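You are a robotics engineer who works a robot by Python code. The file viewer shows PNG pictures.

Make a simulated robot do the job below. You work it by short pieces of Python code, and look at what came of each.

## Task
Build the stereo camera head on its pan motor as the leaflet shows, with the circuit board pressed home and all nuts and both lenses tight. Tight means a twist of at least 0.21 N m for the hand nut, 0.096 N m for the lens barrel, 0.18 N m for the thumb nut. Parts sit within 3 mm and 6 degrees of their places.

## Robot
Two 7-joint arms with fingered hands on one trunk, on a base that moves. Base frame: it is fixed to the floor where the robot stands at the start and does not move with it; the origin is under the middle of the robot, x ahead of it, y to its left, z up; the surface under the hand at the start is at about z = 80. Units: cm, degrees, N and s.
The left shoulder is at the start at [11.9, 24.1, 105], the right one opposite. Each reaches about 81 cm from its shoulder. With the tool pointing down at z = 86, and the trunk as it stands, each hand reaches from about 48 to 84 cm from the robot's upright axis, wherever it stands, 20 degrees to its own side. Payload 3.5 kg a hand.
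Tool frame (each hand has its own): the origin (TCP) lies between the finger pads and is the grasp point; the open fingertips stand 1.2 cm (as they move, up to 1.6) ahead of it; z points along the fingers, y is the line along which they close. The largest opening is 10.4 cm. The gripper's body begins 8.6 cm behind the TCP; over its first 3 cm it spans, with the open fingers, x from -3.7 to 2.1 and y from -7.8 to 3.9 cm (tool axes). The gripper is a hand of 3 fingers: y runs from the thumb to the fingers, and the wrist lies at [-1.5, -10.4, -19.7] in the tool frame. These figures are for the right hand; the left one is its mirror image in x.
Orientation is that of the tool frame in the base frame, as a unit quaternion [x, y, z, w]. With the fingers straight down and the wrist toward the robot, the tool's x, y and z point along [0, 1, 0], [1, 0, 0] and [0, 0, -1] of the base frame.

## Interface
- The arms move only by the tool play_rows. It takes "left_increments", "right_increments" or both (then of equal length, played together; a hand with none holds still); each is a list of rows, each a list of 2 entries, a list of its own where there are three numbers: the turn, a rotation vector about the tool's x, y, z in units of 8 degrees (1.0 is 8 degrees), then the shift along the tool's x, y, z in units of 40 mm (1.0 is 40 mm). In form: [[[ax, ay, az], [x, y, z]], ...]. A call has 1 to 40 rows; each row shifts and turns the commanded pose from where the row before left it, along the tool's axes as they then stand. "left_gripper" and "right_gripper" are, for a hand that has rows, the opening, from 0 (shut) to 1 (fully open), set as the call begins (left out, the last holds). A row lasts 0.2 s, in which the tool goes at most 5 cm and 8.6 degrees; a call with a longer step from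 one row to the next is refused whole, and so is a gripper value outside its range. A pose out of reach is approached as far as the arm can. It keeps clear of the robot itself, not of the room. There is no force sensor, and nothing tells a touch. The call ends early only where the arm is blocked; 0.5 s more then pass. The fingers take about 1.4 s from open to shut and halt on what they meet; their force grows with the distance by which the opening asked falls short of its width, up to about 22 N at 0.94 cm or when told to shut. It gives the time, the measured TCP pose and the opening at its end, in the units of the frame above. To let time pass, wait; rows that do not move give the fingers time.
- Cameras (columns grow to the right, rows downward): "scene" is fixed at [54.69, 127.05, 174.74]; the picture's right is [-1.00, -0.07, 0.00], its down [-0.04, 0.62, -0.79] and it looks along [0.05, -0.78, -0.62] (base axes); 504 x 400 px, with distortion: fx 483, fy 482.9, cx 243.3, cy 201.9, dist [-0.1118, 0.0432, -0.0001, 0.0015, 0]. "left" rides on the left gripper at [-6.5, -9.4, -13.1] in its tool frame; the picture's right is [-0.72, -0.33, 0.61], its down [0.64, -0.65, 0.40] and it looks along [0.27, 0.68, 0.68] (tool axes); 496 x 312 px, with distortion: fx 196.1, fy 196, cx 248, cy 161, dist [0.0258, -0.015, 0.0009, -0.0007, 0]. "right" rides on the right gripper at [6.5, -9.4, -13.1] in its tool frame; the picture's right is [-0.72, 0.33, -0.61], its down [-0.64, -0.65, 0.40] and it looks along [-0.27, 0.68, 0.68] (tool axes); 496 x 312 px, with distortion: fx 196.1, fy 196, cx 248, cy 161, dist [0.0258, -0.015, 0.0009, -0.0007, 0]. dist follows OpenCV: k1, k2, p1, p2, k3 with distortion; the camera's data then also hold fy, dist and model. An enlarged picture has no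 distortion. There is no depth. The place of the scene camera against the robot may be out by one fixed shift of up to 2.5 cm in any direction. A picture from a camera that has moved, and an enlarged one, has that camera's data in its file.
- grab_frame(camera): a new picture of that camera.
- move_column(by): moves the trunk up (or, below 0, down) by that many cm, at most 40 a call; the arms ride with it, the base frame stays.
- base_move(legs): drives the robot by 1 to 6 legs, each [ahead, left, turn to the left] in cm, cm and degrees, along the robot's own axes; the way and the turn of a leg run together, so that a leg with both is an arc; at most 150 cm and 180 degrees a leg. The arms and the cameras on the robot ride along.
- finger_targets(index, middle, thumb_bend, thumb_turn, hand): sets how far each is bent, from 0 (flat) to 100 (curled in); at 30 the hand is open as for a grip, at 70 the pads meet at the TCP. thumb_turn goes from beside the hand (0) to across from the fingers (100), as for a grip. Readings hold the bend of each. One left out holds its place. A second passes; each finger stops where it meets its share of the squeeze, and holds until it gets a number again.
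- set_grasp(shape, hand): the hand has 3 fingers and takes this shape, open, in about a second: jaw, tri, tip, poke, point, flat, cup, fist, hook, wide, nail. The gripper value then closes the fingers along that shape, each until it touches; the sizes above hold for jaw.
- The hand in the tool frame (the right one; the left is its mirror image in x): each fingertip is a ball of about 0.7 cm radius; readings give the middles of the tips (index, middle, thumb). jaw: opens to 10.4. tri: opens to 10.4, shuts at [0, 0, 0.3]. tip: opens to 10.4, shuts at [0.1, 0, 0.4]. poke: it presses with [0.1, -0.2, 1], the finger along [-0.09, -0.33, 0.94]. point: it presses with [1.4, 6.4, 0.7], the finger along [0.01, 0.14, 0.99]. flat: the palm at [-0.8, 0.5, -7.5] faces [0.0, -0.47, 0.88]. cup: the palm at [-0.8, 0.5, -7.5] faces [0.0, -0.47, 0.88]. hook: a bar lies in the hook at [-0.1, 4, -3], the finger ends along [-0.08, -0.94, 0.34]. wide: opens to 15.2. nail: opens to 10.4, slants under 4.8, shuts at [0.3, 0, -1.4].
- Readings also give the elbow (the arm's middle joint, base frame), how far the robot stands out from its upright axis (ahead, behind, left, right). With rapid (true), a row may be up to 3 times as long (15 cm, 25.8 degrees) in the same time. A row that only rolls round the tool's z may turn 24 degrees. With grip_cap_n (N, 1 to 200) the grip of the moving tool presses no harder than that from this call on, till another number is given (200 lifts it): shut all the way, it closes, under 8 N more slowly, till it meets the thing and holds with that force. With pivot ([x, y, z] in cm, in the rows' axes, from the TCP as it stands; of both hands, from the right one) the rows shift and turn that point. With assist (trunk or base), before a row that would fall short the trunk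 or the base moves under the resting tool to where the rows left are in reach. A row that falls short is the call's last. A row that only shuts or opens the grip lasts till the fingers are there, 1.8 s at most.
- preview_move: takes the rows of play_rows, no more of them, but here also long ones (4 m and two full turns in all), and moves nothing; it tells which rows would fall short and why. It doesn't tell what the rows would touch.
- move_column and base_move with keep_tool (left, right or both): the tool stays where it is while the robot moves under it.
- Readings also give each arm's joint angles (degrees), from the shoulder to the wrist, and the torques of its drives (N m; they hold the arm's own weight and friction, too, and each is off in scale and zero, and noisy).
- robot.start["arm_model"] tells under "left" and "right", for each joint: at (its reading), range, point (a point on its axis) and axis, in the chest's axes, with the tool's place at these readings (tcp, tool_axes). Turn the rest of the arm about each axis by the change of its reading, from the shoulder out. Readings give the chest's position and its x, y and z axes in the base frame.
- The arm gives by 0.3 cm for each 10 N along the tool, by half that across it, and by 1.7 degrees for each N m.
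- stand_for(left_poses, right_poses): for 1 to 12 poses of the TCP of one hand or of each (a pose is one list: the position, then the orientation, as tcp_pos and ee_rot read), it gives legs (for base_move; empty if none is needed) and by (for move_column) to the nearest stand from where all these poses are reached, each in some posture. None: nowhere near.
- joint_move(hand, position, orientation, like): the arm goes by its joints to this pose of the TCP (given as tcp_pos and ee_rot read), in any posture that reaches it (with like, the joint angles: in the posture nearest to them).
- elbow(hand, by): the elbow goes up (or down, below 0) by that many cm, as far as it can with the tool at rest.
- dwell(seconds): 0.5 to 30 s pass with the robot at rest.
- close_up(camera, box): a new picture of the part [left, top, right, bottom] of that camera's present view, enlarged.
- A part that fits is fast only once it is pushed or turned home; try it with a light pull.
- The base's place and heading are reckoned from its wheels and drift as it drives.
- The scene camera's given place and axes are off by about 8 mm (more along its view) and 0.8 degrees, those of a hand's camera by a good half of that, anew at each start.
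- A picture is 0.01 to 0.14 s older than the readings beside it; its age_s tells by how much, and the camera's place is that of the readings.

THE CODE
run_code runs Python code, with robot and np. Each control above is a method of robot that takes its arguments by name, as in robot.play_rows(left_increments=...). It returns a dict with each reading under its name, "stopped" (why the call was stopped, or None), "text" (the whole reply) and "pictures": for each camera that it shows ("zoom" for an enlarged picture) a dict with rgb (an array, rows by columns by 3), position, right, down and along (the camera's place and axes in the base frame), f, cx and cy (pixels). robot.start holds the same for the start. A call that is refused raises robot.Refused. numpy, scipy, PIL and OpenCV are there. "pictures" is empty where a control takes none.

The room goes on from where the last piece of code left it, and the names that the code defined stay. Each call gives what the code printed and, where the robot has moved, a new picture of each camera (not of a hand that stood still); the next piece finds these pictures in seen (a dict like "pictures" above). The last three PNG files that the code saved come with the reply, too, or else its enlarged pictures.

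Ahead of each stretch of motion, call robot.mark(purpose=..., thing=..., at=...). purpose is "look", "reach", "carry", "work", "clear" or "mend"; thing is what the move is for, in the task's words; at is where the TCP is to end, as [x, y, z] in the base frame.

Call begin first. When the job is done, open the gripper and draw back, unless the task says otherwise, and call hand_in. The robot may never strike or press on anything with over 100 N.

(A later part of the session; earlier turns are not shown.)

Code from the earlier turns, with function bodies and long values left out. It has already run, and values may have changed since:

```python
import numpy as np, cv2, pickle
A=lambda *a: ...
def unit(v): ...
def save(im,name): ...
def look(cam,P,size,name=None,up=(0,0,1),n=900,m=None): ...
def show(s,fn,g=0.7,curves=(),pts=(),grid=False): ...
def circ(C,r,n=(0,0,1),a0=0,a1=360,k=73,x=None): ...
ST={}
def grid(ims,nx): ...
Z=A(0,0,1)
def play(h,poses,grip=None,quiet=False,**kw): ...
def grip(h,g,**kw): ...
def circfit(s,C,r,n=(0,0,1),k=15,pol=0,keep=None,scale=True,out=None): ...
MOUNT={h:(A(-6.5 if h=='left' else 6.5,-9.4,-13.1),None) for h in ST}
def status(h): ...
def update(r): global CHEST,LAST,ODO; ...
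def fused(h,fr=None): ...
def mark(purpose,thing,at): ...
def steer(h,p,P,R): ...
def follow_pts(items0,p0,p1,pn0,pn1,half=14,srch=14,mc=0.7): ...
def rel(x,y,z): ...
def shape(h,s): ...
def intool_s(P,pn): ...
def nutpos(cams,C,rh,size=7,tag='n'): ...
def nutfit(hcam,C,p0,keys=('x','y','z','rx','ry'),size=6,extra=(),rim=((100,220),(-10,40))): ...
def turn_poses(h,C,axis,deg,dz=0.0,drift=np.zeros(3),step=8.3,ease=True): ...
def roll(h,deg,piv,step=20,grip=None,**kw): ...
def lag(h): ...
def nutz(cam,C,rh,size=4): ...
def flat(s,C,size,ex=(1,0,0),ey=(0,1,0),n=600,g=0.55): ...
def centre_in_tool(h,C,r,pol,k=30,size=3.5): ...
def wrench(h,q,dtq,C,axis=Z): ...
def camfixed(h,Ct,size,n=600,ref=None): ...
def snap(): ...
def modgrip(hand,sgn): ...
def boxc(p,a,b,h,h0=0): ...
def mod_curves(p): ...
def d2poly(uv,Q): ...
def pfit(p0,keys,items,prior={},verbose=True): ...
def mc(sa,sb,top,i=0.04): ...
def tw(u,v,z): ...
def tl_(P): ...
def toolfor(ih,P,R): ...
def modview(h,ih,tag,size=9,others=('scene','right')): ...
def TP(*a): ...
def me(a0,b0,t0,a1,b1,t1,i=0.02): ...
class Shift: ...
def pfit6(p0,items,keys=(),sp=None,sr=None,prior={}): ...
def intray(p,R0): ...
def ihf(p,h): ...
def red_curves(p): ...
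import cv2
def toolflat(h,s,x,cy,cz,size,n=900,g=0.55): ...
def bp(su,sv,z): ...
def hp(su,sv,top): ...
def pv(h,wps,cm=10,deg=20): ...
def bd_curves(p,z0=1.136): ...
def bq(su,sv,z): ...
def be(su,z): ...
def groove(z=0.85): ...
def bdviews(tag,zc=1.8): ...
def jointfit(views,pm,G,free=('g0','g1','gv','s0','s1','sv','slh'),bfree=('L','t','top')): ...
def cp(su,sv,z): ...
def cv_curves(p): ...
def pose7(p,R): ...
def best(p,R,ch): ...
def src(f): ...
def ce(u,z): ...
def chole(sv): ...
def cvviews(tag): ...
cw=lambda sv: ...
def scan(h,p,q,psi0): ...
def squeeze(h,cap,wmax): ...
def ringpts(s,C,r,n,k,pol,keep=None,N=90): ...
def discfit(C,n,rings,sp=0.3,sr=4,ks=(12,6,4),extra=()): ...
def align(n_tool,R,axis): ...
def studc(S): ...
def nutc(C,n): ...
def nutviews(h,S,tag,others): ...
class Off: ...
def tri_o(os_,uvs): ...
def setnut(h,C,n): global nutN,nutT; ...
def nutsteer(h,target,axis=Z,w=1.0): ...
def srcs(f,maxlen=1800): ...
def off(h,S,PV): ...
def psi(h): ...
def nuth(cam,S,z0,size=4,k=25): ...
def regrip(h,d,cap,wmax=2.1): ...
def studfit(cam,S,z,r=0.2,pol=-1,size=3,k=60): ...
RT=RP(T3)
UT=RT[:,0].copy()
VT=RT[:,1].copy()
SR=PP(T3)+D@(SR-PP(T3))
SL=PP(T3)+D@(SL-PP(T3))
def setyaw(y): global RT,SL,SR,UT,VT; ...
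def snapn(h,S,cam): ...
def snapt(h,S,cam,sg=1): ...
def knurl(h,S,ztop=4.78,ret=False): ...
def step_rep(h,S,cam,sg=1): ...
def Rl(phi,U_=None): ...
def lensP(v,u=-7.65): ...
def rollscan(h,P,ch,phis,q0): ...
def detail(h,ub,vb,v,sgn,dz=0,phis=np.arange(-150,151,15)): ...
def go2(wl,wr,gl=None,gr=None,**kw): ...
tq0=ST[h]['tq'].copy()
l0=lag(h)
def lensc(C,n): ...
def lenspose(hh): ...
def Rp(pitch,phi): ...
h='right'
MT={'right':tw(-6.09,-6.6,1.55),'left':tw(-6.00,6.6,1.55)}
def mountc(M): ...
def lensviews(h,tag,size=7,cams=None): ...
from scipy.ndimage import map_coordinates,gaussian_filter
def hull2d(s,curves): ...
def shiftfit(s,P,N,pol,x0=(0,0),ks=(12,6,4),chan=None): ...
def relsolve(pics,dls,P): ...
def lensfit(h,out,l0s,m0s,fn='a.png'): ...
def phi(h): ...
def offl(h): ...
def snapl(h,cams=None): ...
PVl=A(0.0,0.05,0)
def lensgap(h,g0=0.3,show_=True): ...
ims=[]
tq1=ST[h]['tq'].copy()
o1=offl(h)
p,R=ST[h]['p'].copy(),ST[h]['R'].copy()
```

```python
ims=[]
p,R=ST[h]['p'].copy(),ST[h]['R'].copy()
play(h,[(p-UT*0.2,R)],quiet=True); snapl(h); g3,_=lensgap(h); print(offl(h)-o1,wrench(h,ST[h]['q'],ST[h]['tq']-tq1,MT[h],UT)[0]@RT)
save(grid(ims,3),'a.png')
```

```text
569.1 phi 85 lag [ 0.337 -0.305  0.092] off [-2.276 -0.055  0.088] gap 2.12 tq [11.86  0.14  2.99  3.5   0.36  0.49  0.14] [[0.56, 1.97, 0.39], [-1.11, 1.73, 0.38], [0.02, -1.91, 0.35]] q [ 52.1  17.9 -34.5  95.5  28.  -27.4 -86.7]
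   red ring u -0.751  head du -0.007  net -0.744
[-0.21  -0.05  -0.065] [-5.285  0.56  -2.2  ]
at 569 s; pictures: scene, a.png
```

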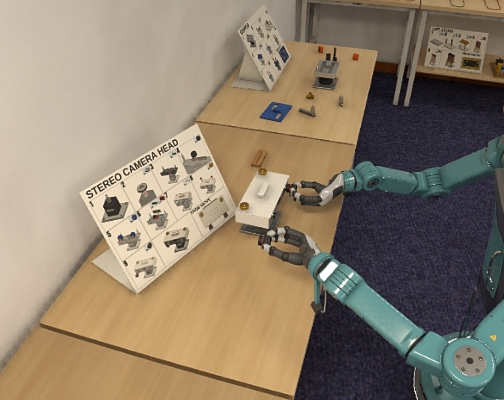

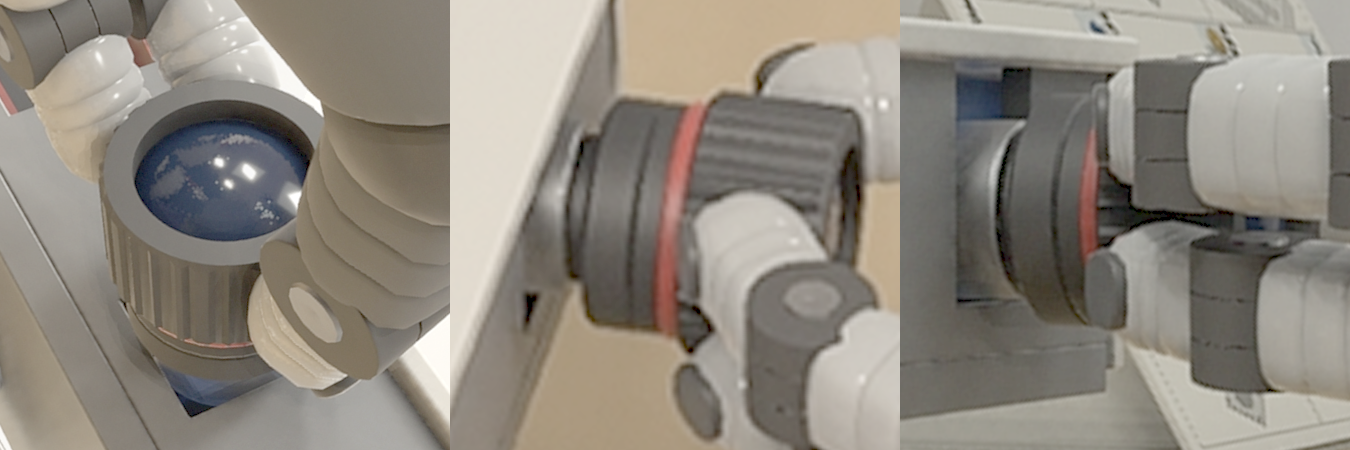

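```python
p,R=ST[h]['p'].copy(),ST[h]['R'].copy()
play(h,[(p+UT*0.15,R),(p+UT*0.3,R),(p+UT*0.3,R),(p+UT*0.3,R)],grip=0.40,quiet=True)
ims=[]; snapl(h); g1,_=lensgap(h)
roll(h,-180,PVl,step=20); snapl(h); g2,_=lensgap(h)
save(grid(ims,3),'a.png')
```

```text
570.4 phi 85 lag [ 0.198 -0.17   0.061] off [-2.392  0.014  0.02 ] gap 3.91 tq [13.82  0.98  4.82  3.24  0.07  0.77  0.03] [[0.66, 2.81, 0.5], [-1.13, 2.84, 0.37], [0.03, -2.84, 0.23]] q [ 52.2  17.9 -34.7  95.2  28.2 -27.2 -86.7]
   red ring u -0.776  head du -0.016  net -0.760
572.8 phi -95 lag [ 0.048 -0.12  -0.118] off [-2.278  0.083  0.059] gap 3.89 tq [15.87 -0.54  5.09  0.25 -0.54 -0.21  0.  ] [[0.66, 2.81, 0.5], [-1.13, 2.84, 0.37], [0.03, -2.84, 0.23]] q [  89.    -3.5 -100.3   60.1   -9.3 -105.7 -168.1]
   red ring u -0.775  head du -0.017  net -0.758
at 573 s; pictures: scene, right, a.png
```

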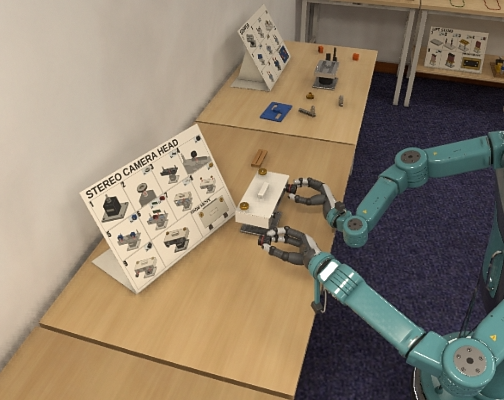

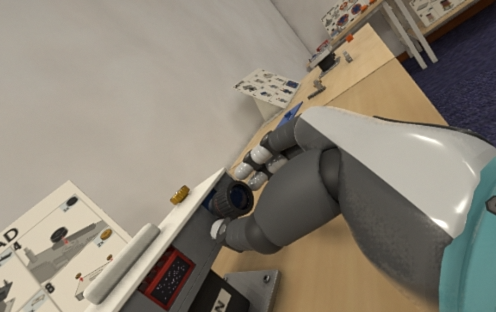

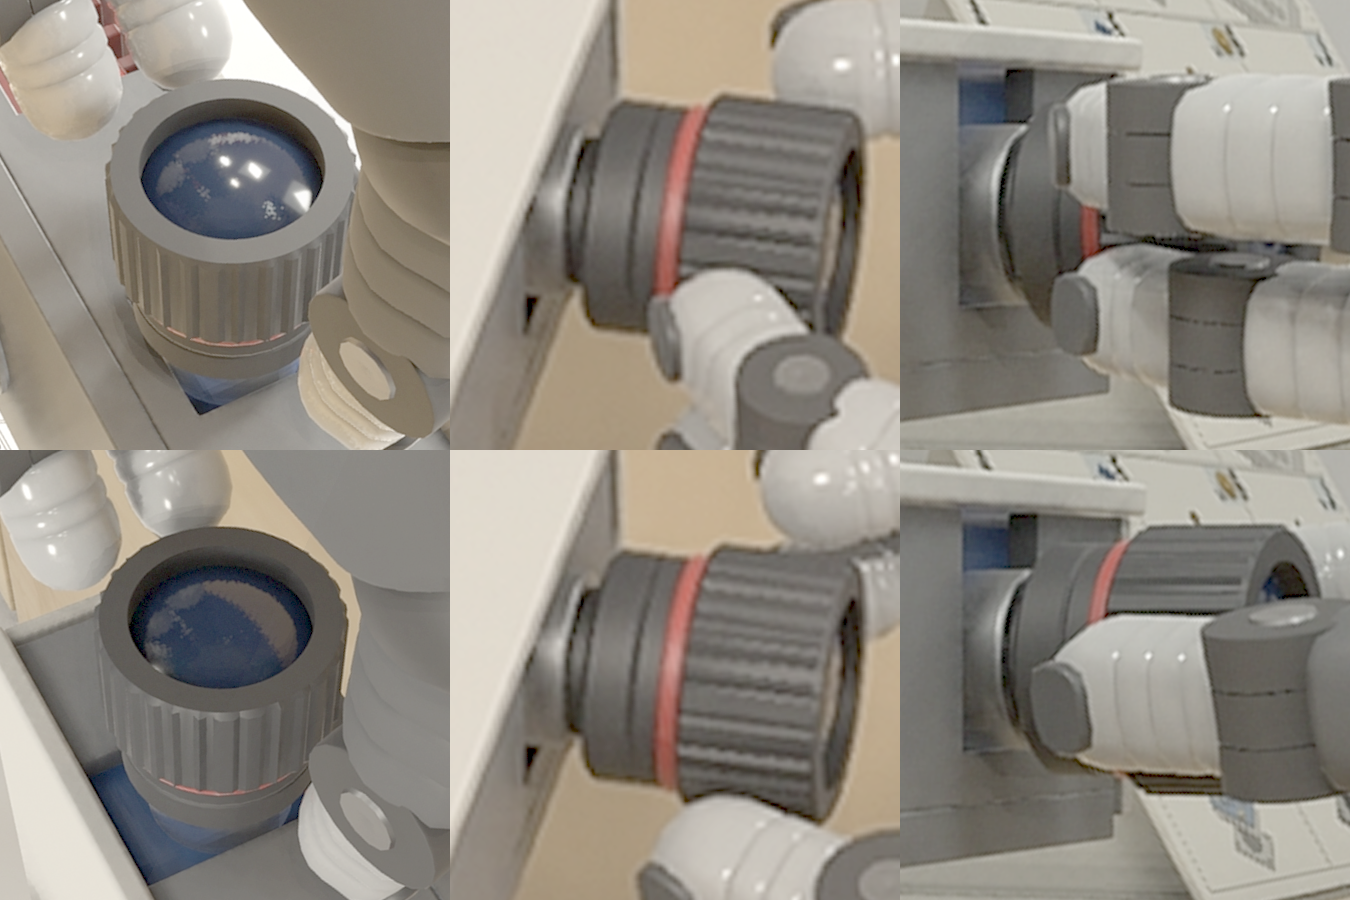

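```python
def lensgap(h):
    "gap between the collar and the lens, from the scene camera"
    M=MT[h]; s=look('scene',M-UT*0.2,3.5,n=450); p,d=s.ray(s.c); w=unit(-(d-UT*(d@UT))); e=np.cross(UT,w); us=np.arange(-1.5,1.0,0.005)
    def prof(r,a0=20):
        P=0
        for a in np.radians(np.arange(-a0,a0+1,4)):
            q=s.proj(M+UT*us[:,None]+r*(w*np.cos(a)+e*np.sin(a))).astype(np.float32); P=P+cv2.remap(s.rgb,q[None,:,0],q[None,:,1],cv2.INTER_LINEAR)[0].astype(float)
        return P
    P=prof(1.3); red=(P[:,0]-P[:,1])/P.sum(1); red=np.clip(red-0.5*(red.max()+np.median(red)),0,None); ur=float((us*red).sum()/red.sum())
    g=np.gradient(gaussian_filter(prof(0.9).mean(1),4)); m=(us>0.25)&(us<0.75); uc=float(us[m][g[m].argmax()])
    print('   red ring u %.3f  collar u %.3f  apart %.3f'%(ur,uc,uc-ur)); return uc-ur,show(s,None,g=0.45)
g,im=lensgap(h); GS=[g]; ims=[im]
for k in range(2):
    gp=regrip(h,(UT*0.1-VT*0.1 if k==0 else UT*0.03),10,wmax=2.5); t0=LAST['time']
    roll(h,85-phi(h),PVl,step=16); print(k,t0,LAST['time'],'gap',gp,ST[h]['gap'],'lag',lag(h),'off',offl(h),'tq',ST[h]['tq'],ST[h]['tips'].tolist())
    grip(h,0.38,quiet=True); roll(h,-175,PVl,step=21); print('   open off',offl(h),ST[h]['q'])
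    g,im=lensgap(h); GS.append(g); ims.append(im)
    if GS[-2]-GS[-1]<0.008: break
print(GS); save(grid(ims,3),'a.png')
```

```text
red ring u -0.775  collar u 0.505  apart 1.280
0 574.8 577.8 gap 2.36 2.22 lag [-0.03   0.101  0.19 ] off [-2.193 -0.131  0.047] tq [13.09  0.15  4.53  3.33  0.12  0.86  0.08] [[0.53, 1.89, 0.44], [-1.23, 1.71, 0.37], [0.0, -1.9, 0.32]]
   open off [-2.215 -0.124  0.177] [  90.6   -3.4 -101.    60.9   -4.7 -105.5 -163.6]
   red ring u -0.706  collar u 0.530  apart 1.236
1 583.2 586.0 gap 2.19 2.18 lag [0.074 0.275 0.218] off [-2.155 -0.009  0.013] tq [13.83  0.85  4.52  3.87  0.06  0.99 -0.03] [[0.56, 1.91, 0.45], [-1.08, 1.72, 0.42], [0.01, -1.89, 0.35]]
   open off [-2.056 -0.083  0.123] [  89.6   -3.4  -99.6   60.3   -6.7 -104.9 -164.2]
   red ring u -0.676  collar u 0.515  apart 1.191
[1.2798942637586803, 1.2362299988830676, 1.190590579103009]
at 590 s; pictures: scene, right, a.png
```

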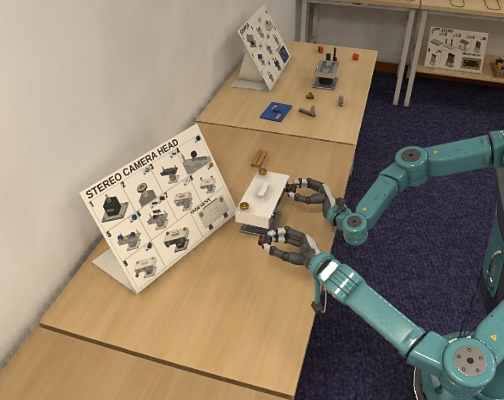

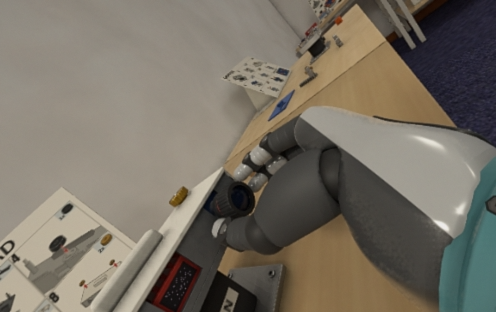

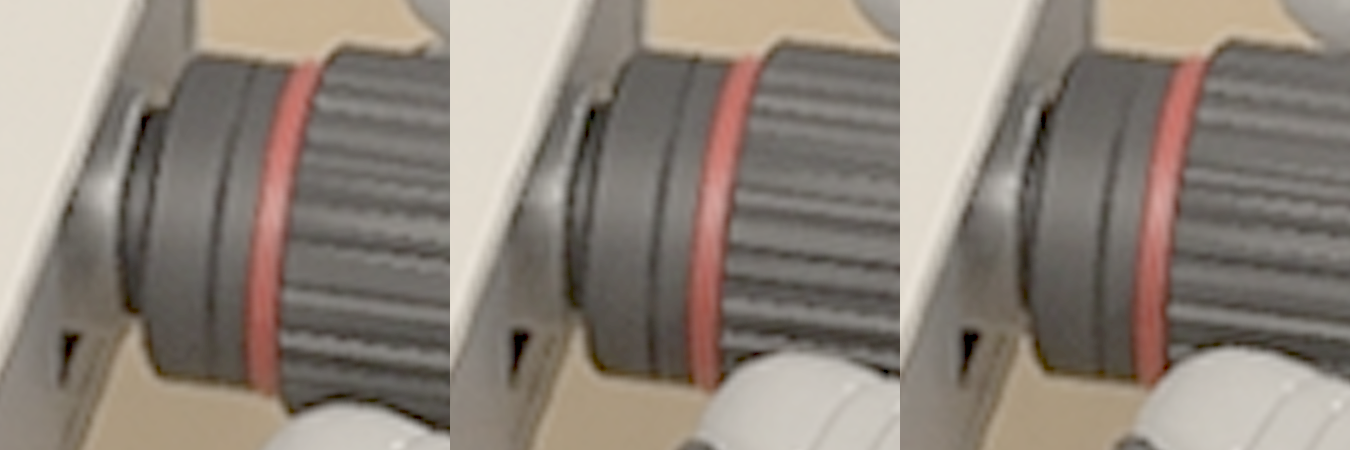

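```python
ims=[]
for k in range(3):
    gp=regrip(h,UT*0.03+(VT*0.03 if k==0 else 0),10,wmax=2.5); t0=LAST['time']
    roll(h,85-phi(h),PVl,step=16); print(k,t0,LAST['time'],'gap',gp,ST[h]['gap'],'lag',lag(h),'off',offl(h),'tq',ST[h]['tq'],ST[h]['tips'].tolist())
    if ST[h]['gap']<1.9 or abs(ST[h]['tips'][2][0])>0.3 or ST[h]['tq'][6]>0.22: print('resists'); g,im=lensgap(h); ims.append(im); break
    grip(h,0.38,quiet=True); roll(h,-175,PVl,step=21); print('   open off',offl(h),ST[h]['q'])
    g,im=lensgap(h); GS.append(g); ims.append(im)
    if GS[-2]-GS[-1]<0.02: break
print(GS); save(grid(ims,3),'a.png')
```

```text
0 591.5 594.4 gap 1.96 2.05 lag [0.162 0.001 0.511] off [-2.042 -0.134  0.17 ] tq [13.59  1.76  5.61  3.94 -0.08  1.1  -0.07] [[0.67, 1.79, 0.53], [-1.16, 1.8, 0.37], [0.02, -2.01, 0.29]]
   open off [-2.066 -0.156  0.142] [  90.2   -3.6 -100.4   60.3   -5.7 -105.3 -163.7]
   red ring u -0.630  collar u 0.510  apart 1.140
1 600.0 602.8 gap 2.07 2.14 lag [0.003 0.096 0.07 ] off [-2.022 -0.049  0.08 ] tq [13.86  0.41  4.35  3.59  0.11  1.03 -0.05] [[0.51, 1.82, 0.38], [-1.14, 1.71, 0.45], [-0.15, -2.03, 0.27]]
   open off [-1.959 -0.163  0.116] [  90.3   -3.4 -100.6   60.4   -5.4 -105.  -163.7]
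   red ring u -0.577  collar u 0.515  apart 1.092
2 608.2 611.0 gap 2.01 1.93 lag [0.117 0.205 0.633] off [-1.989 -0.052  0.032] tq [13.34  0.5   5.12  3.69  0.1   0.96  0.05] [[0.63, 1.71, 0.5], [-1.1, 1.54, 0.42], [-0.01, -1.98, 0.31]]
   open off [-1.954 -0.2    0.089] [  90.7   -3.5 -101.2   60.3   -4.7 -104.9 -163.3]
   red ring u -0.542  collar u 0.535  apart 1.077
[1.2798942637586803, 1.2362299988830676, 1.190590579103009, 1.1395619808923856, 1.0920358439293916, 1.0773074992572231]
at 615 s; pictures: scene, a.png
```

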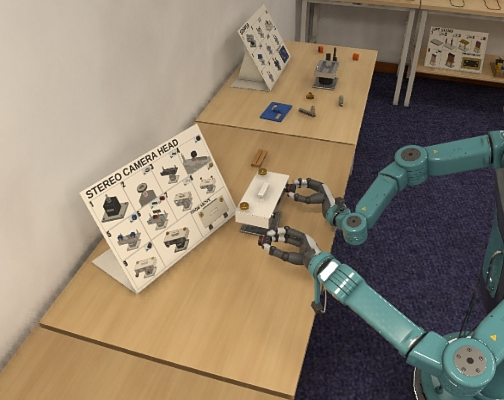

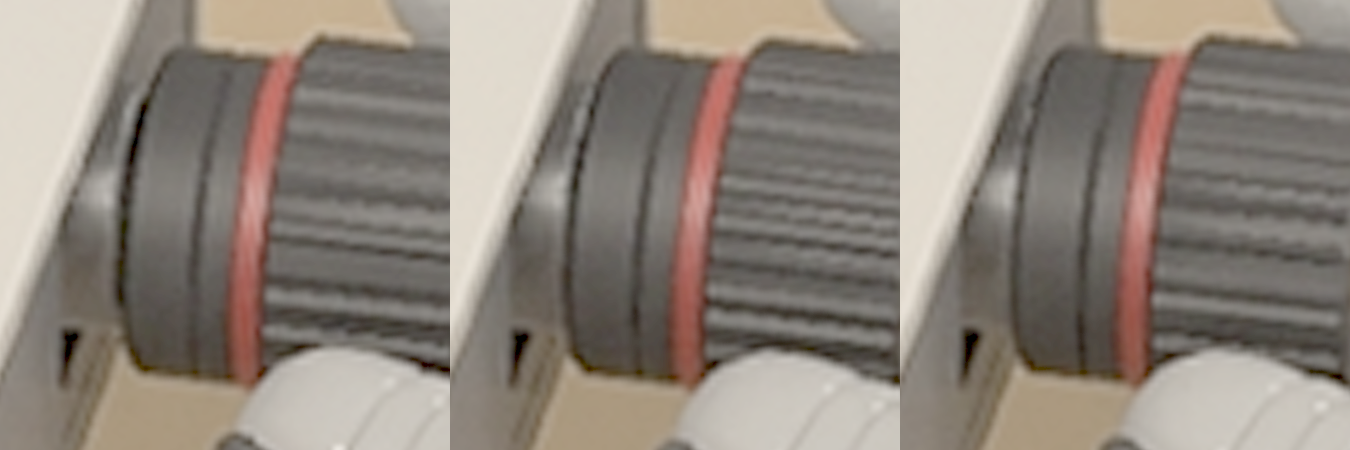

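```python
def lknurl(h,N=None,dbg=False):
    "turn of the lens about its axis (clockwise positive), modulo one ridge, from the hand's own camera"
    pf,Rf=fused(h); C_=pf+Rf@A(0,0.03,-0.35); n_=-Rf[:,2]; s=look(h,C_-n_*0.8,4.4,n=700,up=n_)
    uv=circfit(s,C_,1.09,n=n_,k=40,pol=1,scale=False); p,d=s.ray(uv); X=p+d*((C_-p)@n_)/(d@n_)
    uv=circfit(s,X,1.09,n=n_,k=8,pol=1,scale=False); p,d=s.ray(uv); X=p+d*((C_-p)@n_)/(d@n_)
    e1=unit(Z-n_*(Z@n_)); e2=np.cross(-n_,e1); a0=np.degrees(np.arctan2(-d@e2,-d@e1)); sg=1 if h=='right' else -1
    an=np.radians(a0+sg*np.arange(-8,55.01,0.25)); zz=np.linspace(0.35,1.3,20)
    P=X-n_*zz[:,None,None]+1.46*(np.cos(an)[:,None]*e1+np.sin(an)[:,None]*e2)[None]
    q=s.proj(P).astype(np.float32); im=cv2.remap(s.rgb,q[...,0],q[...,1],cv2.INTER_LINEAR).astype(float).mean(-1); e=np.log(im.mean(0)+3)
    gr=abs(np.gradient(gaussian_filter(e,2))); e=e-np.polyval(np.polyfit(an-an.mean(),e,2),an-an.mean()); W_=np.hanning(len(e))
    if dbg:
        print([(k,round(abs((e*W_*np.exp(1j*k*an)).sum()/W_.sum()),3)) for k in range(16,44,2)])
    c=(e*W_*np.exp(1j*(N or 28)*an)).sum()/W_.sum()
    return round(np.degrees(np.angle(c))/(N or 28)%(360/(N or 28)),1),round(abs(c),3),show(s,None,curves=[circ(X,1.09,n_),P[0],P[-1]],g=0.45),(np.degrees(an),e),Rf.T@(X-pf)
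k_=lknurl(h,dbg=True); print(k_[:2],k_[4]); save(k_[2],'b.png')
ims=[]; RS=[-0.542]
for k in range(2):
    gp=regrip(h,UT*0.03+(VT*0.05 if k==0 else 0),10,wmax=2.5); t0=LAST['time']
    roll(h,85-phi(h),PVl,step=16); print(k,t0,LAST['time'],'gap',gp,ST[h]['gap'],'lag',lag(h),'off',offl(h),'tq',ST[h]['tq'],ST[h]['tips'].tolist())
    if ST[h]['gap']<1.8 or abs(ST[h]['tips'][2][0])>0.3 or ST[h]['tq'][6]>0.22: print('resists'); g,im=lensgap(h); ims.append(im); break
    grip(h,0.38,quiet=True); roll(h,-175,PVl,step=21); print('   open off',offl(h),ST[h]['q'])
    g,im=lensgap(h); ims.append(im)
save(grid(ims,3),'a.png')
```

```text
[(16, np.float64(0.021)), (18, np.float64(0.025)), (20, np.float64(0.025)), (22, np.float64(0.018)), (24, np.float64(0.011)), (26, np.float64(0.019)), (28, np.float64(0.033)), (30, np.float64(0.043)), (32, np.float64(0.047)), (34, np.float64(0.046)), (36, np.float64(0.043)), (38, np.float64(0.039)), (40, np.float64(0.035)), (42, np.float64(0.03))]
(np.float64(8.4), np.float64(0.033)) [-0.067  0.123 -0.35 ]
0 616.3 619.2 gap 2.12 1.89 lag [-0.048  0.722 -0.161] off [-1.89  -0.027 -0.487] tq [26.34 -1.94  9.96  8.62 -0.25  4.39 -0.67] [[0.6, 1.1, 0.28], [-1.11, 1.96, 0.45], [0.4, -1.4, 0.18]]
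resists
   red ring u -0.366  collar u 0.700  apart 1.066
at 619 s; pictures: scene, right, b.png, a.png
```

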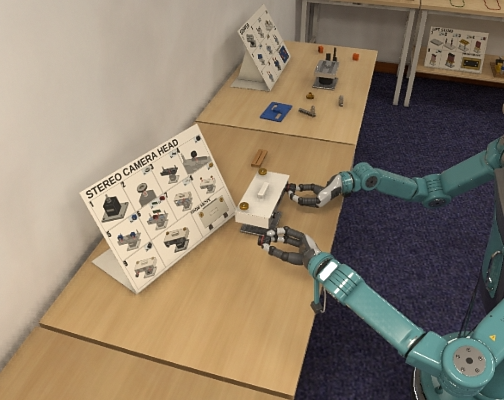

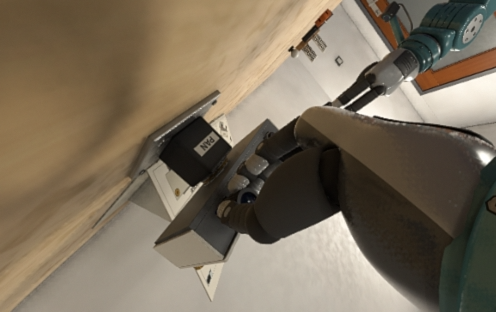

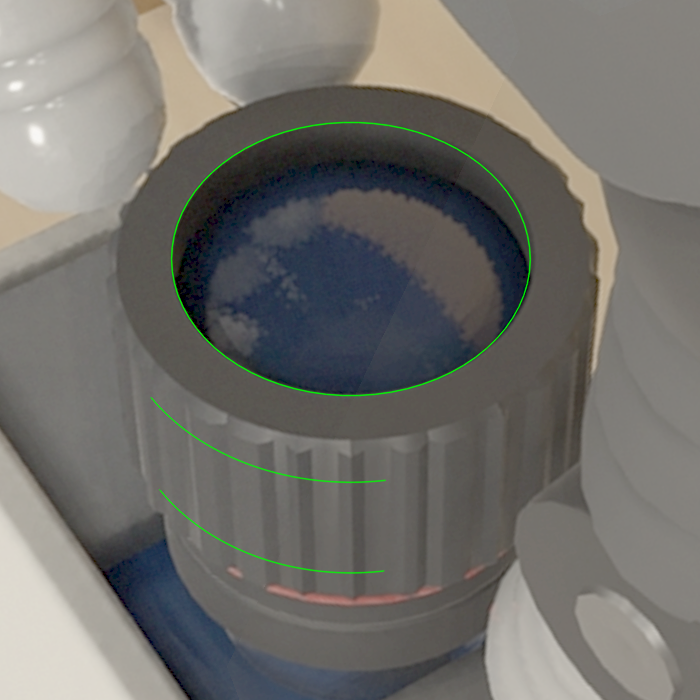

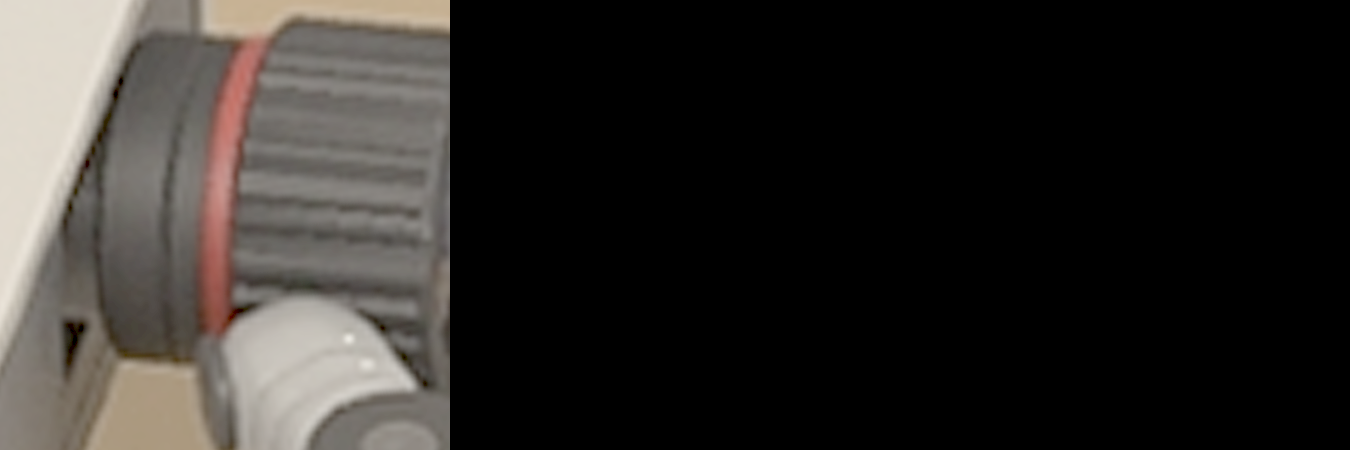

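```python
qq=ST[h]['q'].copy(); tq1=ST[h]['tq'].copy(); l1=lag(h); ims=[]; snapl(h)
mark('mend','lens barrel',ST[h]['p'])
grip(h,0.42); w=wrench(h,qq,tq1-ST[h]['tq'],MT[h]-UT*1.2,UT); print(w[0]@RT,w[1:],l1-lag(h)); snapl(h); g,im=lensgap(h)
save(grid(ims,3),'a.png')
ims=[im]
for S in(SL,SR):
    s=look('scene',S+Z*4.3,4,n=450); ims.append(show(s,None,g=.55,curves=studc(S)))
save(grid(ims,3),'b.png'); show(look('left',tw(-5,0,1),24),'c.png',g=0.5)
```

```text
619.2 phi 85 lag [-0.048  0.722 -0.161] off [-1.89  -0.027 -0.487] gap 1.89 tq [26.34 -1.94  9.96  8.62 -0.25  4.39 -0.67] [[0.6, 1.1, 0.28], [-1.11, 1.96, 0.45], [0.4, -1.4, 0.18]] q [ 49.7  13.1 -28.5  94.1  33.6 -30.6 -98. ]
right t=620.8 stop=None cmd=[50.304 12.199 89.734] real-cmd=[-0.214 -0.101  0.131] rot=[ 0.248  0.008 -0.12 ] gap=4.43 bend=[53.0, 53.0, 53.0, 100.0]
   tips=[[0.59, 2.97, 0.4], [-1.1, 3.0, 0.4], [0.02, -2.97, 0.29]] q=[ 49.9  13.  -28.3  94.2  33.6 -30.2 -98.1] tq=[13.21  0.58  3.79  3.35  0.12  0.71  0.07]
[13.985  3.01  16.4  ] (0.03, 0.08) [-0.162  0.645 -0.4  ]
620.8 phi 85 lag [0.114 0.077 0.239] off [-1.93  -0.08   0.166] gap 4.43 tq [13.21  0.58  3.79  3.35  0.12  0.71  0.07] [[0.59, 2.97, 0.4], [-1.1, 3.0, 0.4], [0.02, -2.97, 0.29]] q [ 49.9  13.  -28.3  94.2  33.6 -30.2 -98.1]
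   red ring u -0.541  collar u 0.535  apart 1.076
at 621 s; pictures: scene, right, a.png, b.png, c.png
```

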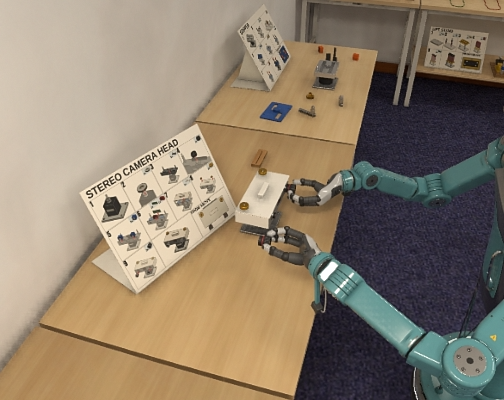

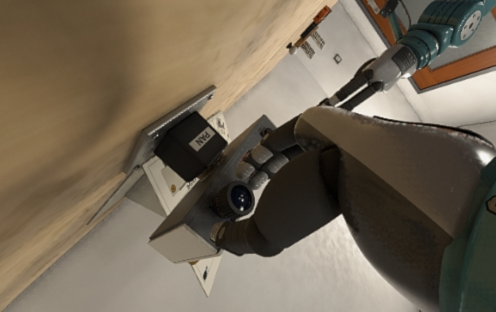

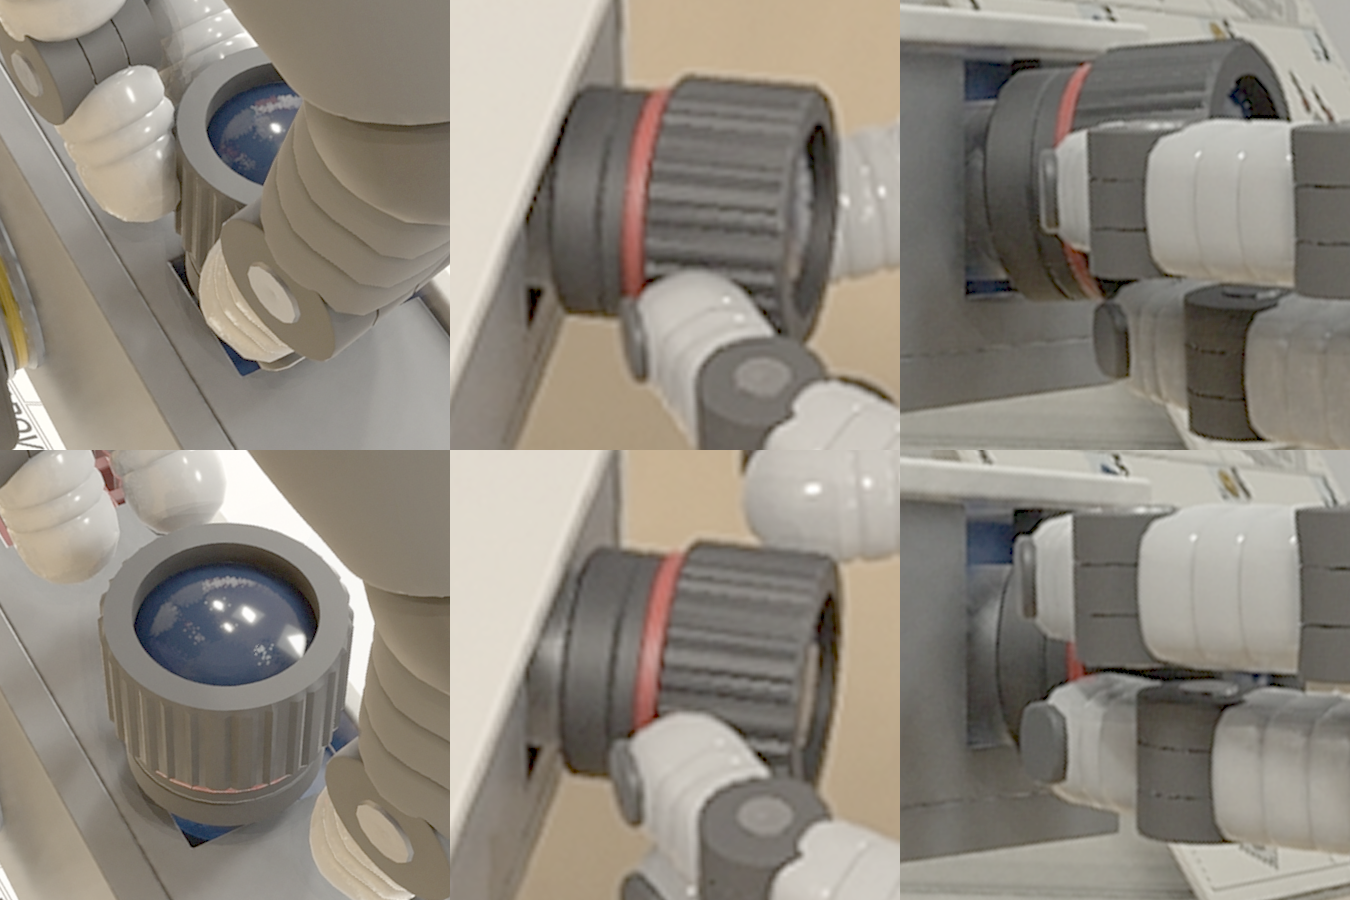

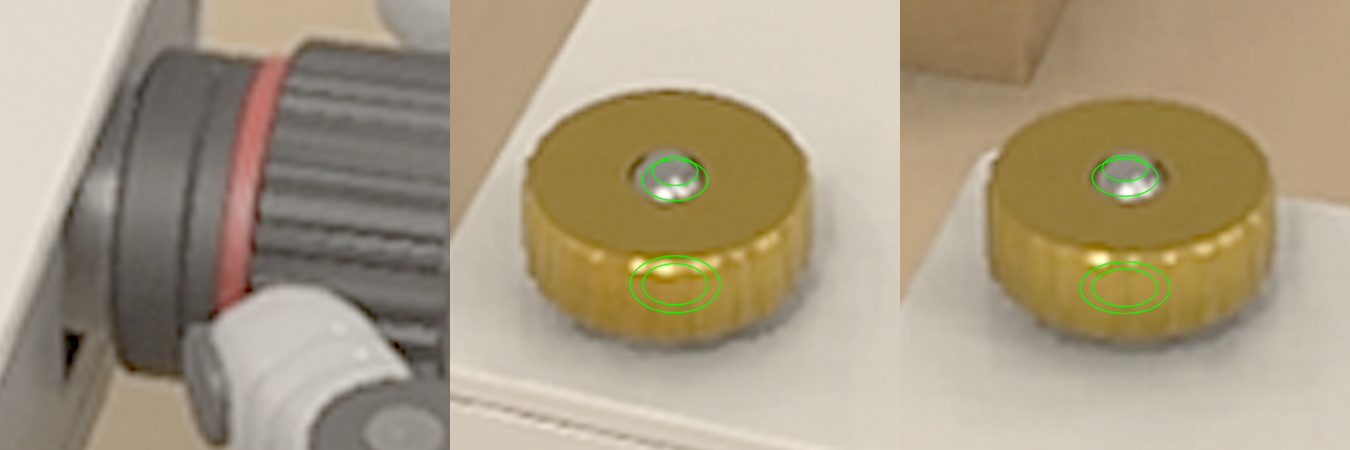

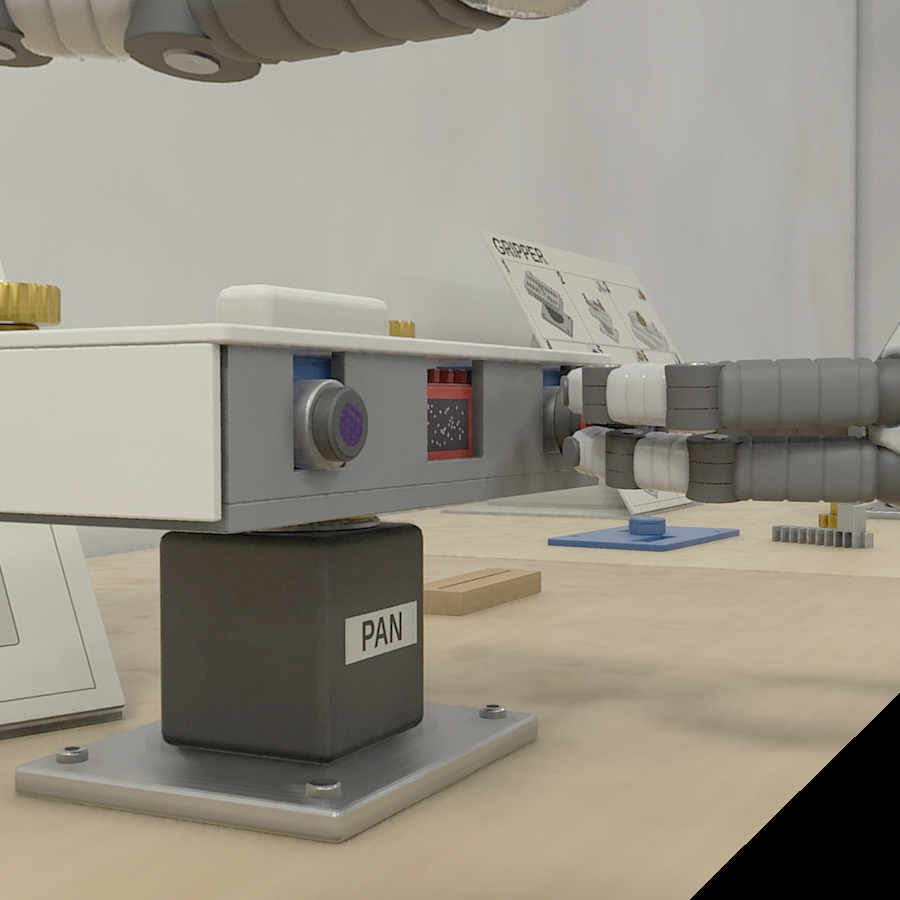

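```python
mark('work','lens barrel',ST[h]['p'])
roll(h,-165,PVl,step=21); status(h); print(offl(h))
k_=lknurl(h,32); print(k_[:2],k_[4]); save(k_[2],'b.png')
out=lensviews('right','lnR5',6,cams=('left','scene'))
```

```text
right t=623.1 stop=None cmd=[50.328 12.296 89.739] real-cmd=[-0.22  -0.083  0.154] rot=[-0.216  0.139 -0.152] gap=4.43 bend=[53.0, 53.0, 53.0, 100.0]
   tips=[[0.59, 2.97, 0.4], [-1.1, 3.0, 0.4], [0.02, -2.97, 0.29]] q=[  90.3   -2.8  -96.1   62.2   -2.5 -104.1 -158.3] tq=[16.09 -0.21  5.82  0.62 -0.54 -0.13  0.01]
[-1.941 -0.063  0.19 ]
(np.float64(1.8), np.float64(0.009)) [-0.077  0.18  -0.35 ]
lens rear - mount [ 0.319 -0.082  0.204] axis [ 1.    -0.003 -0.001]
at 623 s; pictures: scene, right, a.png, b.png
```

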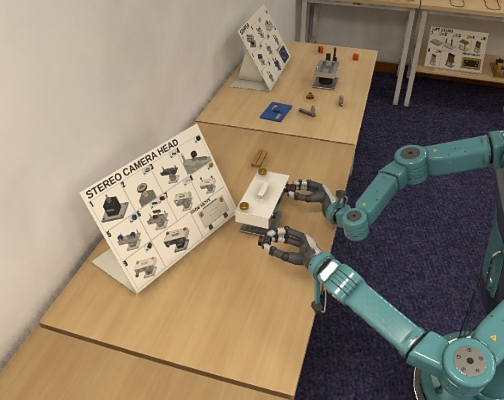

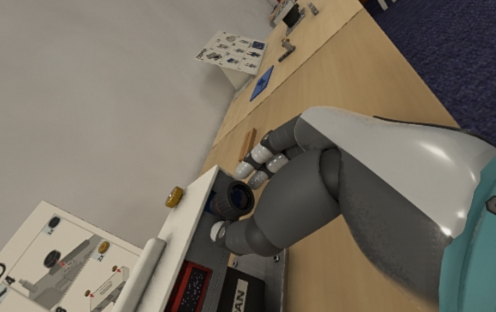

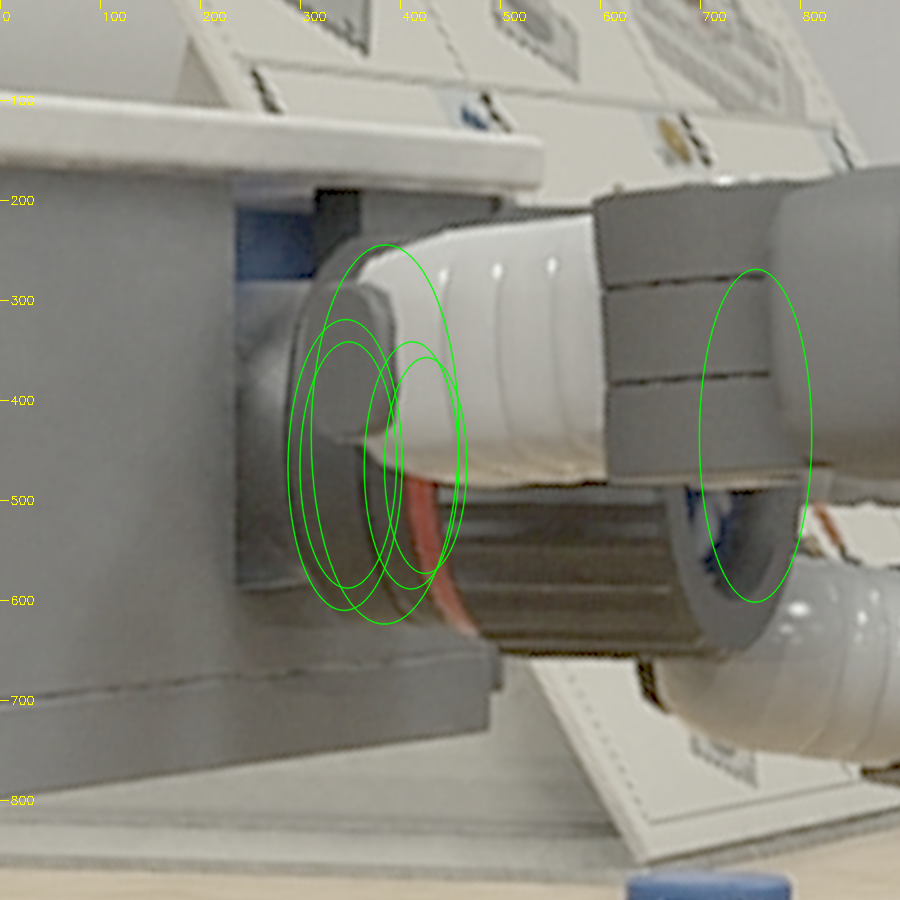

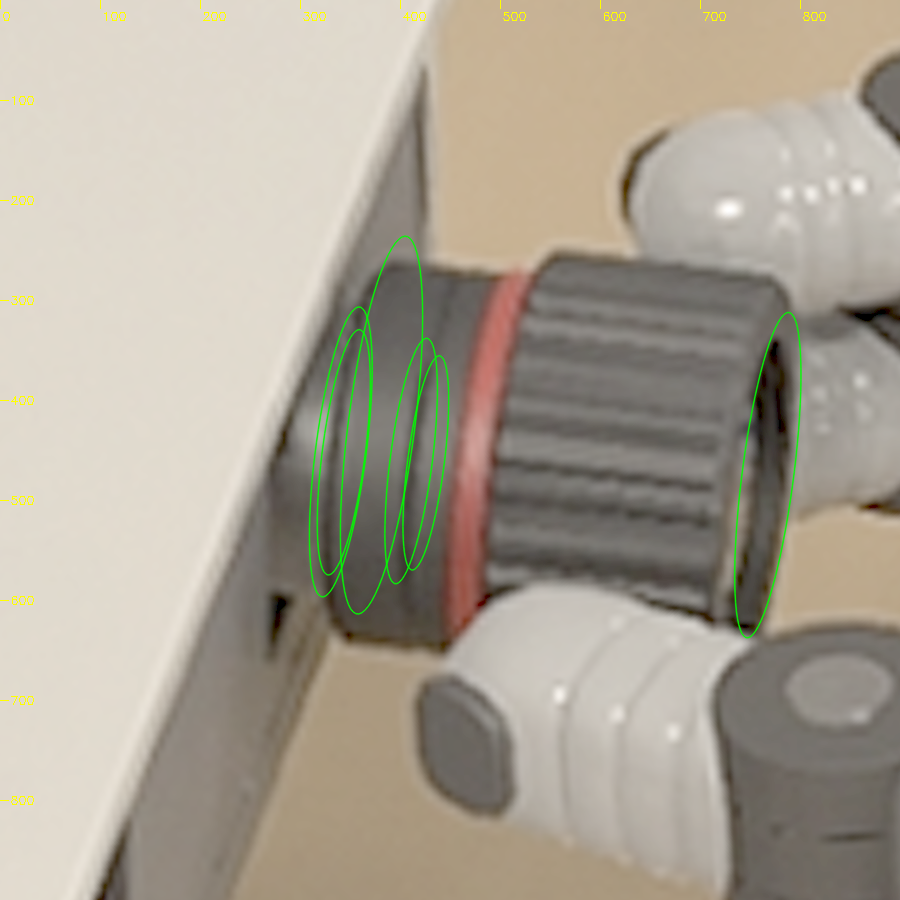

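```python
def lstrip(h,a0):
    pf,Rf=fused(h); C_=pf+Rf@A(0,0.03,-0.35); n_=-Rf[:,2]; s=look(h,C_-n_*0.8,4.4,n=700,up=n_); X=C_
    for k in(40,8):
        uv=circfit(s,X,1.09,n=n_,k=k,pol=1,scale=False); p,d=s.ray(uv); X=p+d*((C_-p)@n_)/(d@n_)
    e1=unit(Z-n_*(Z@n_)); e2=np.cross(-n_,e1); an=np.radians(a0+np.arange(-60,60,0.125)); zz=np.linspace(-0.1,1.9,110)
    P=X-n_*zz[:,None,None]+1.46*(np.cos(an)[:,None]*e1+np.sin(an)[:,None]*e2)[None]
    q=s.proj(P).astype(np.float32); im=cv2.remap(s.rgb,q[...,0],q[...,1],cv2.INTER_LINEAR); m=np.median(im); im=np.clip(im.astype(float)*110/m,0,255).astype(np.uint8)
    for x in range(0,960,80): cv2.line(im,(x,0),(x,6),(255,255,0),1)
    return im,Rf.T@(X-pf),show(s,None,g=0.45)
def tstep(h,a0):
    im,t,pic=lstrip(h,a0); strips.append(im); pics.append(cv2.resize(pic,(350,350)))
    w=wrench(h,ST[h]['q'],ST[h]['tq']-tq0,MT[h]-UT*1.2,UT); print('phi %.0f'%phi(h),'F',np.round(w[0]@RT,1),'twist',w[1],'lag',lag(h)-l0,'gap',ST[h]['gap'],'lens',t,'tips',ST[h]['tips'].tolist(),'tq7',ST[h]['tq'][6]); return w
p,R=ST[h]['p'].copy(),ST[h]['R'].copy(); p2=p+R@A(-0.03,0.1,0)
play(h,[(p2,R)],grip=0.32,quiet=True); tq0=ST[h]['tq'].copy(); l0=lag(h); strips=[]; pics=[]; a0=phi(h)+34.7+35
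tstep(h,a0)
squeeze(h,16,2.4); tstep(h,a0)
for k in range(3):
    roll(h,8,PVl,step=4); w=tstep(h,a0)
    if w[1]>0.3 or np.linalg.norm(w[0])>9 or abs(ST[h]['tips'][2][0])>0.6: break
save(np.vstack(strips),'a.png'); save(grid(pics,len(pics)),'b.png')
```

```text
phi -80 F [0. 0. 0.] twist 0.0 lag [0. 0. 0.] gap 3.76 lens [-0.031  0.184 -0.35 ] tips [[0.58, 2.47, 0.42], [-1.06, 2.55, 0.38], [0.08, -2.46, 0.27]] tq7 -0.03
right t=625.3 stop=None cmd=[50.306 12.205 89.692] real-cmd=[-0.213 -0.008  0.053] rot=[ 0.166  0.105 -0.144] gap=2.29 bend=[61.0, 63.0, 60.0, 100.0]
   tips=[[0.55, 1.91, 0.37], [-1.15, 1.6, 0.22], [0.03, -1.85, 0.33]] q=[  90.2   -2.8  -96.    62.2   -2.5 -104.  -158.1] tq=[16.67 -0.87  5.49  0.75 -0.65 -0.22  0.01]
phi -80 F [-0.9  0.6  0.7] twist 0.02 lag [-0.047  0.007 -0.011] gap 2.29 lens [-0.036  0.144 -0.35 ] tips [[0.55, 1.91, 0.37], [-1.15, 1.6, 0.22], [0.03, -1.85, 0.33]] tq7 0.01
phi -72 F [-2.3 -0.8 -0.9] twist 0.12 lag [ 0.054  0.114 -0.018] gap 2.19 lens [-0.057  0.129 -0.35 ] tips [[0.66, 1.79, 0.4], [-1.07, 1.73, 0.4], [-0.24, -1.9, 0.26]] tq7 0.08
phi -64 F [-1.9 -0.2 -0.8] twist 0.24 lag [ 0.18   0.278 -0.377] gap 2.17 lens [-0.074  0.118 -0.35 ] tips [[0.66, 1.79, 0.4], [-1.15, 1.63, 0.22], [-0.32, -1.87, 0.17]] tq7 0.15
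phi -56 F [-1.   1.5 -2.8] twist 0.31 lag [-0.062  0.307 -0.382] gap 2.17 lens [-0.195  0.114 -0.35 ] tips [[0.72, 1.67, 0.4], [-1.15, 1.63, 0.22], [-0.12, -1.99, 0.29]] tq7 0.1
at 628 s; pictures: scene, right, a.png, b.png
```

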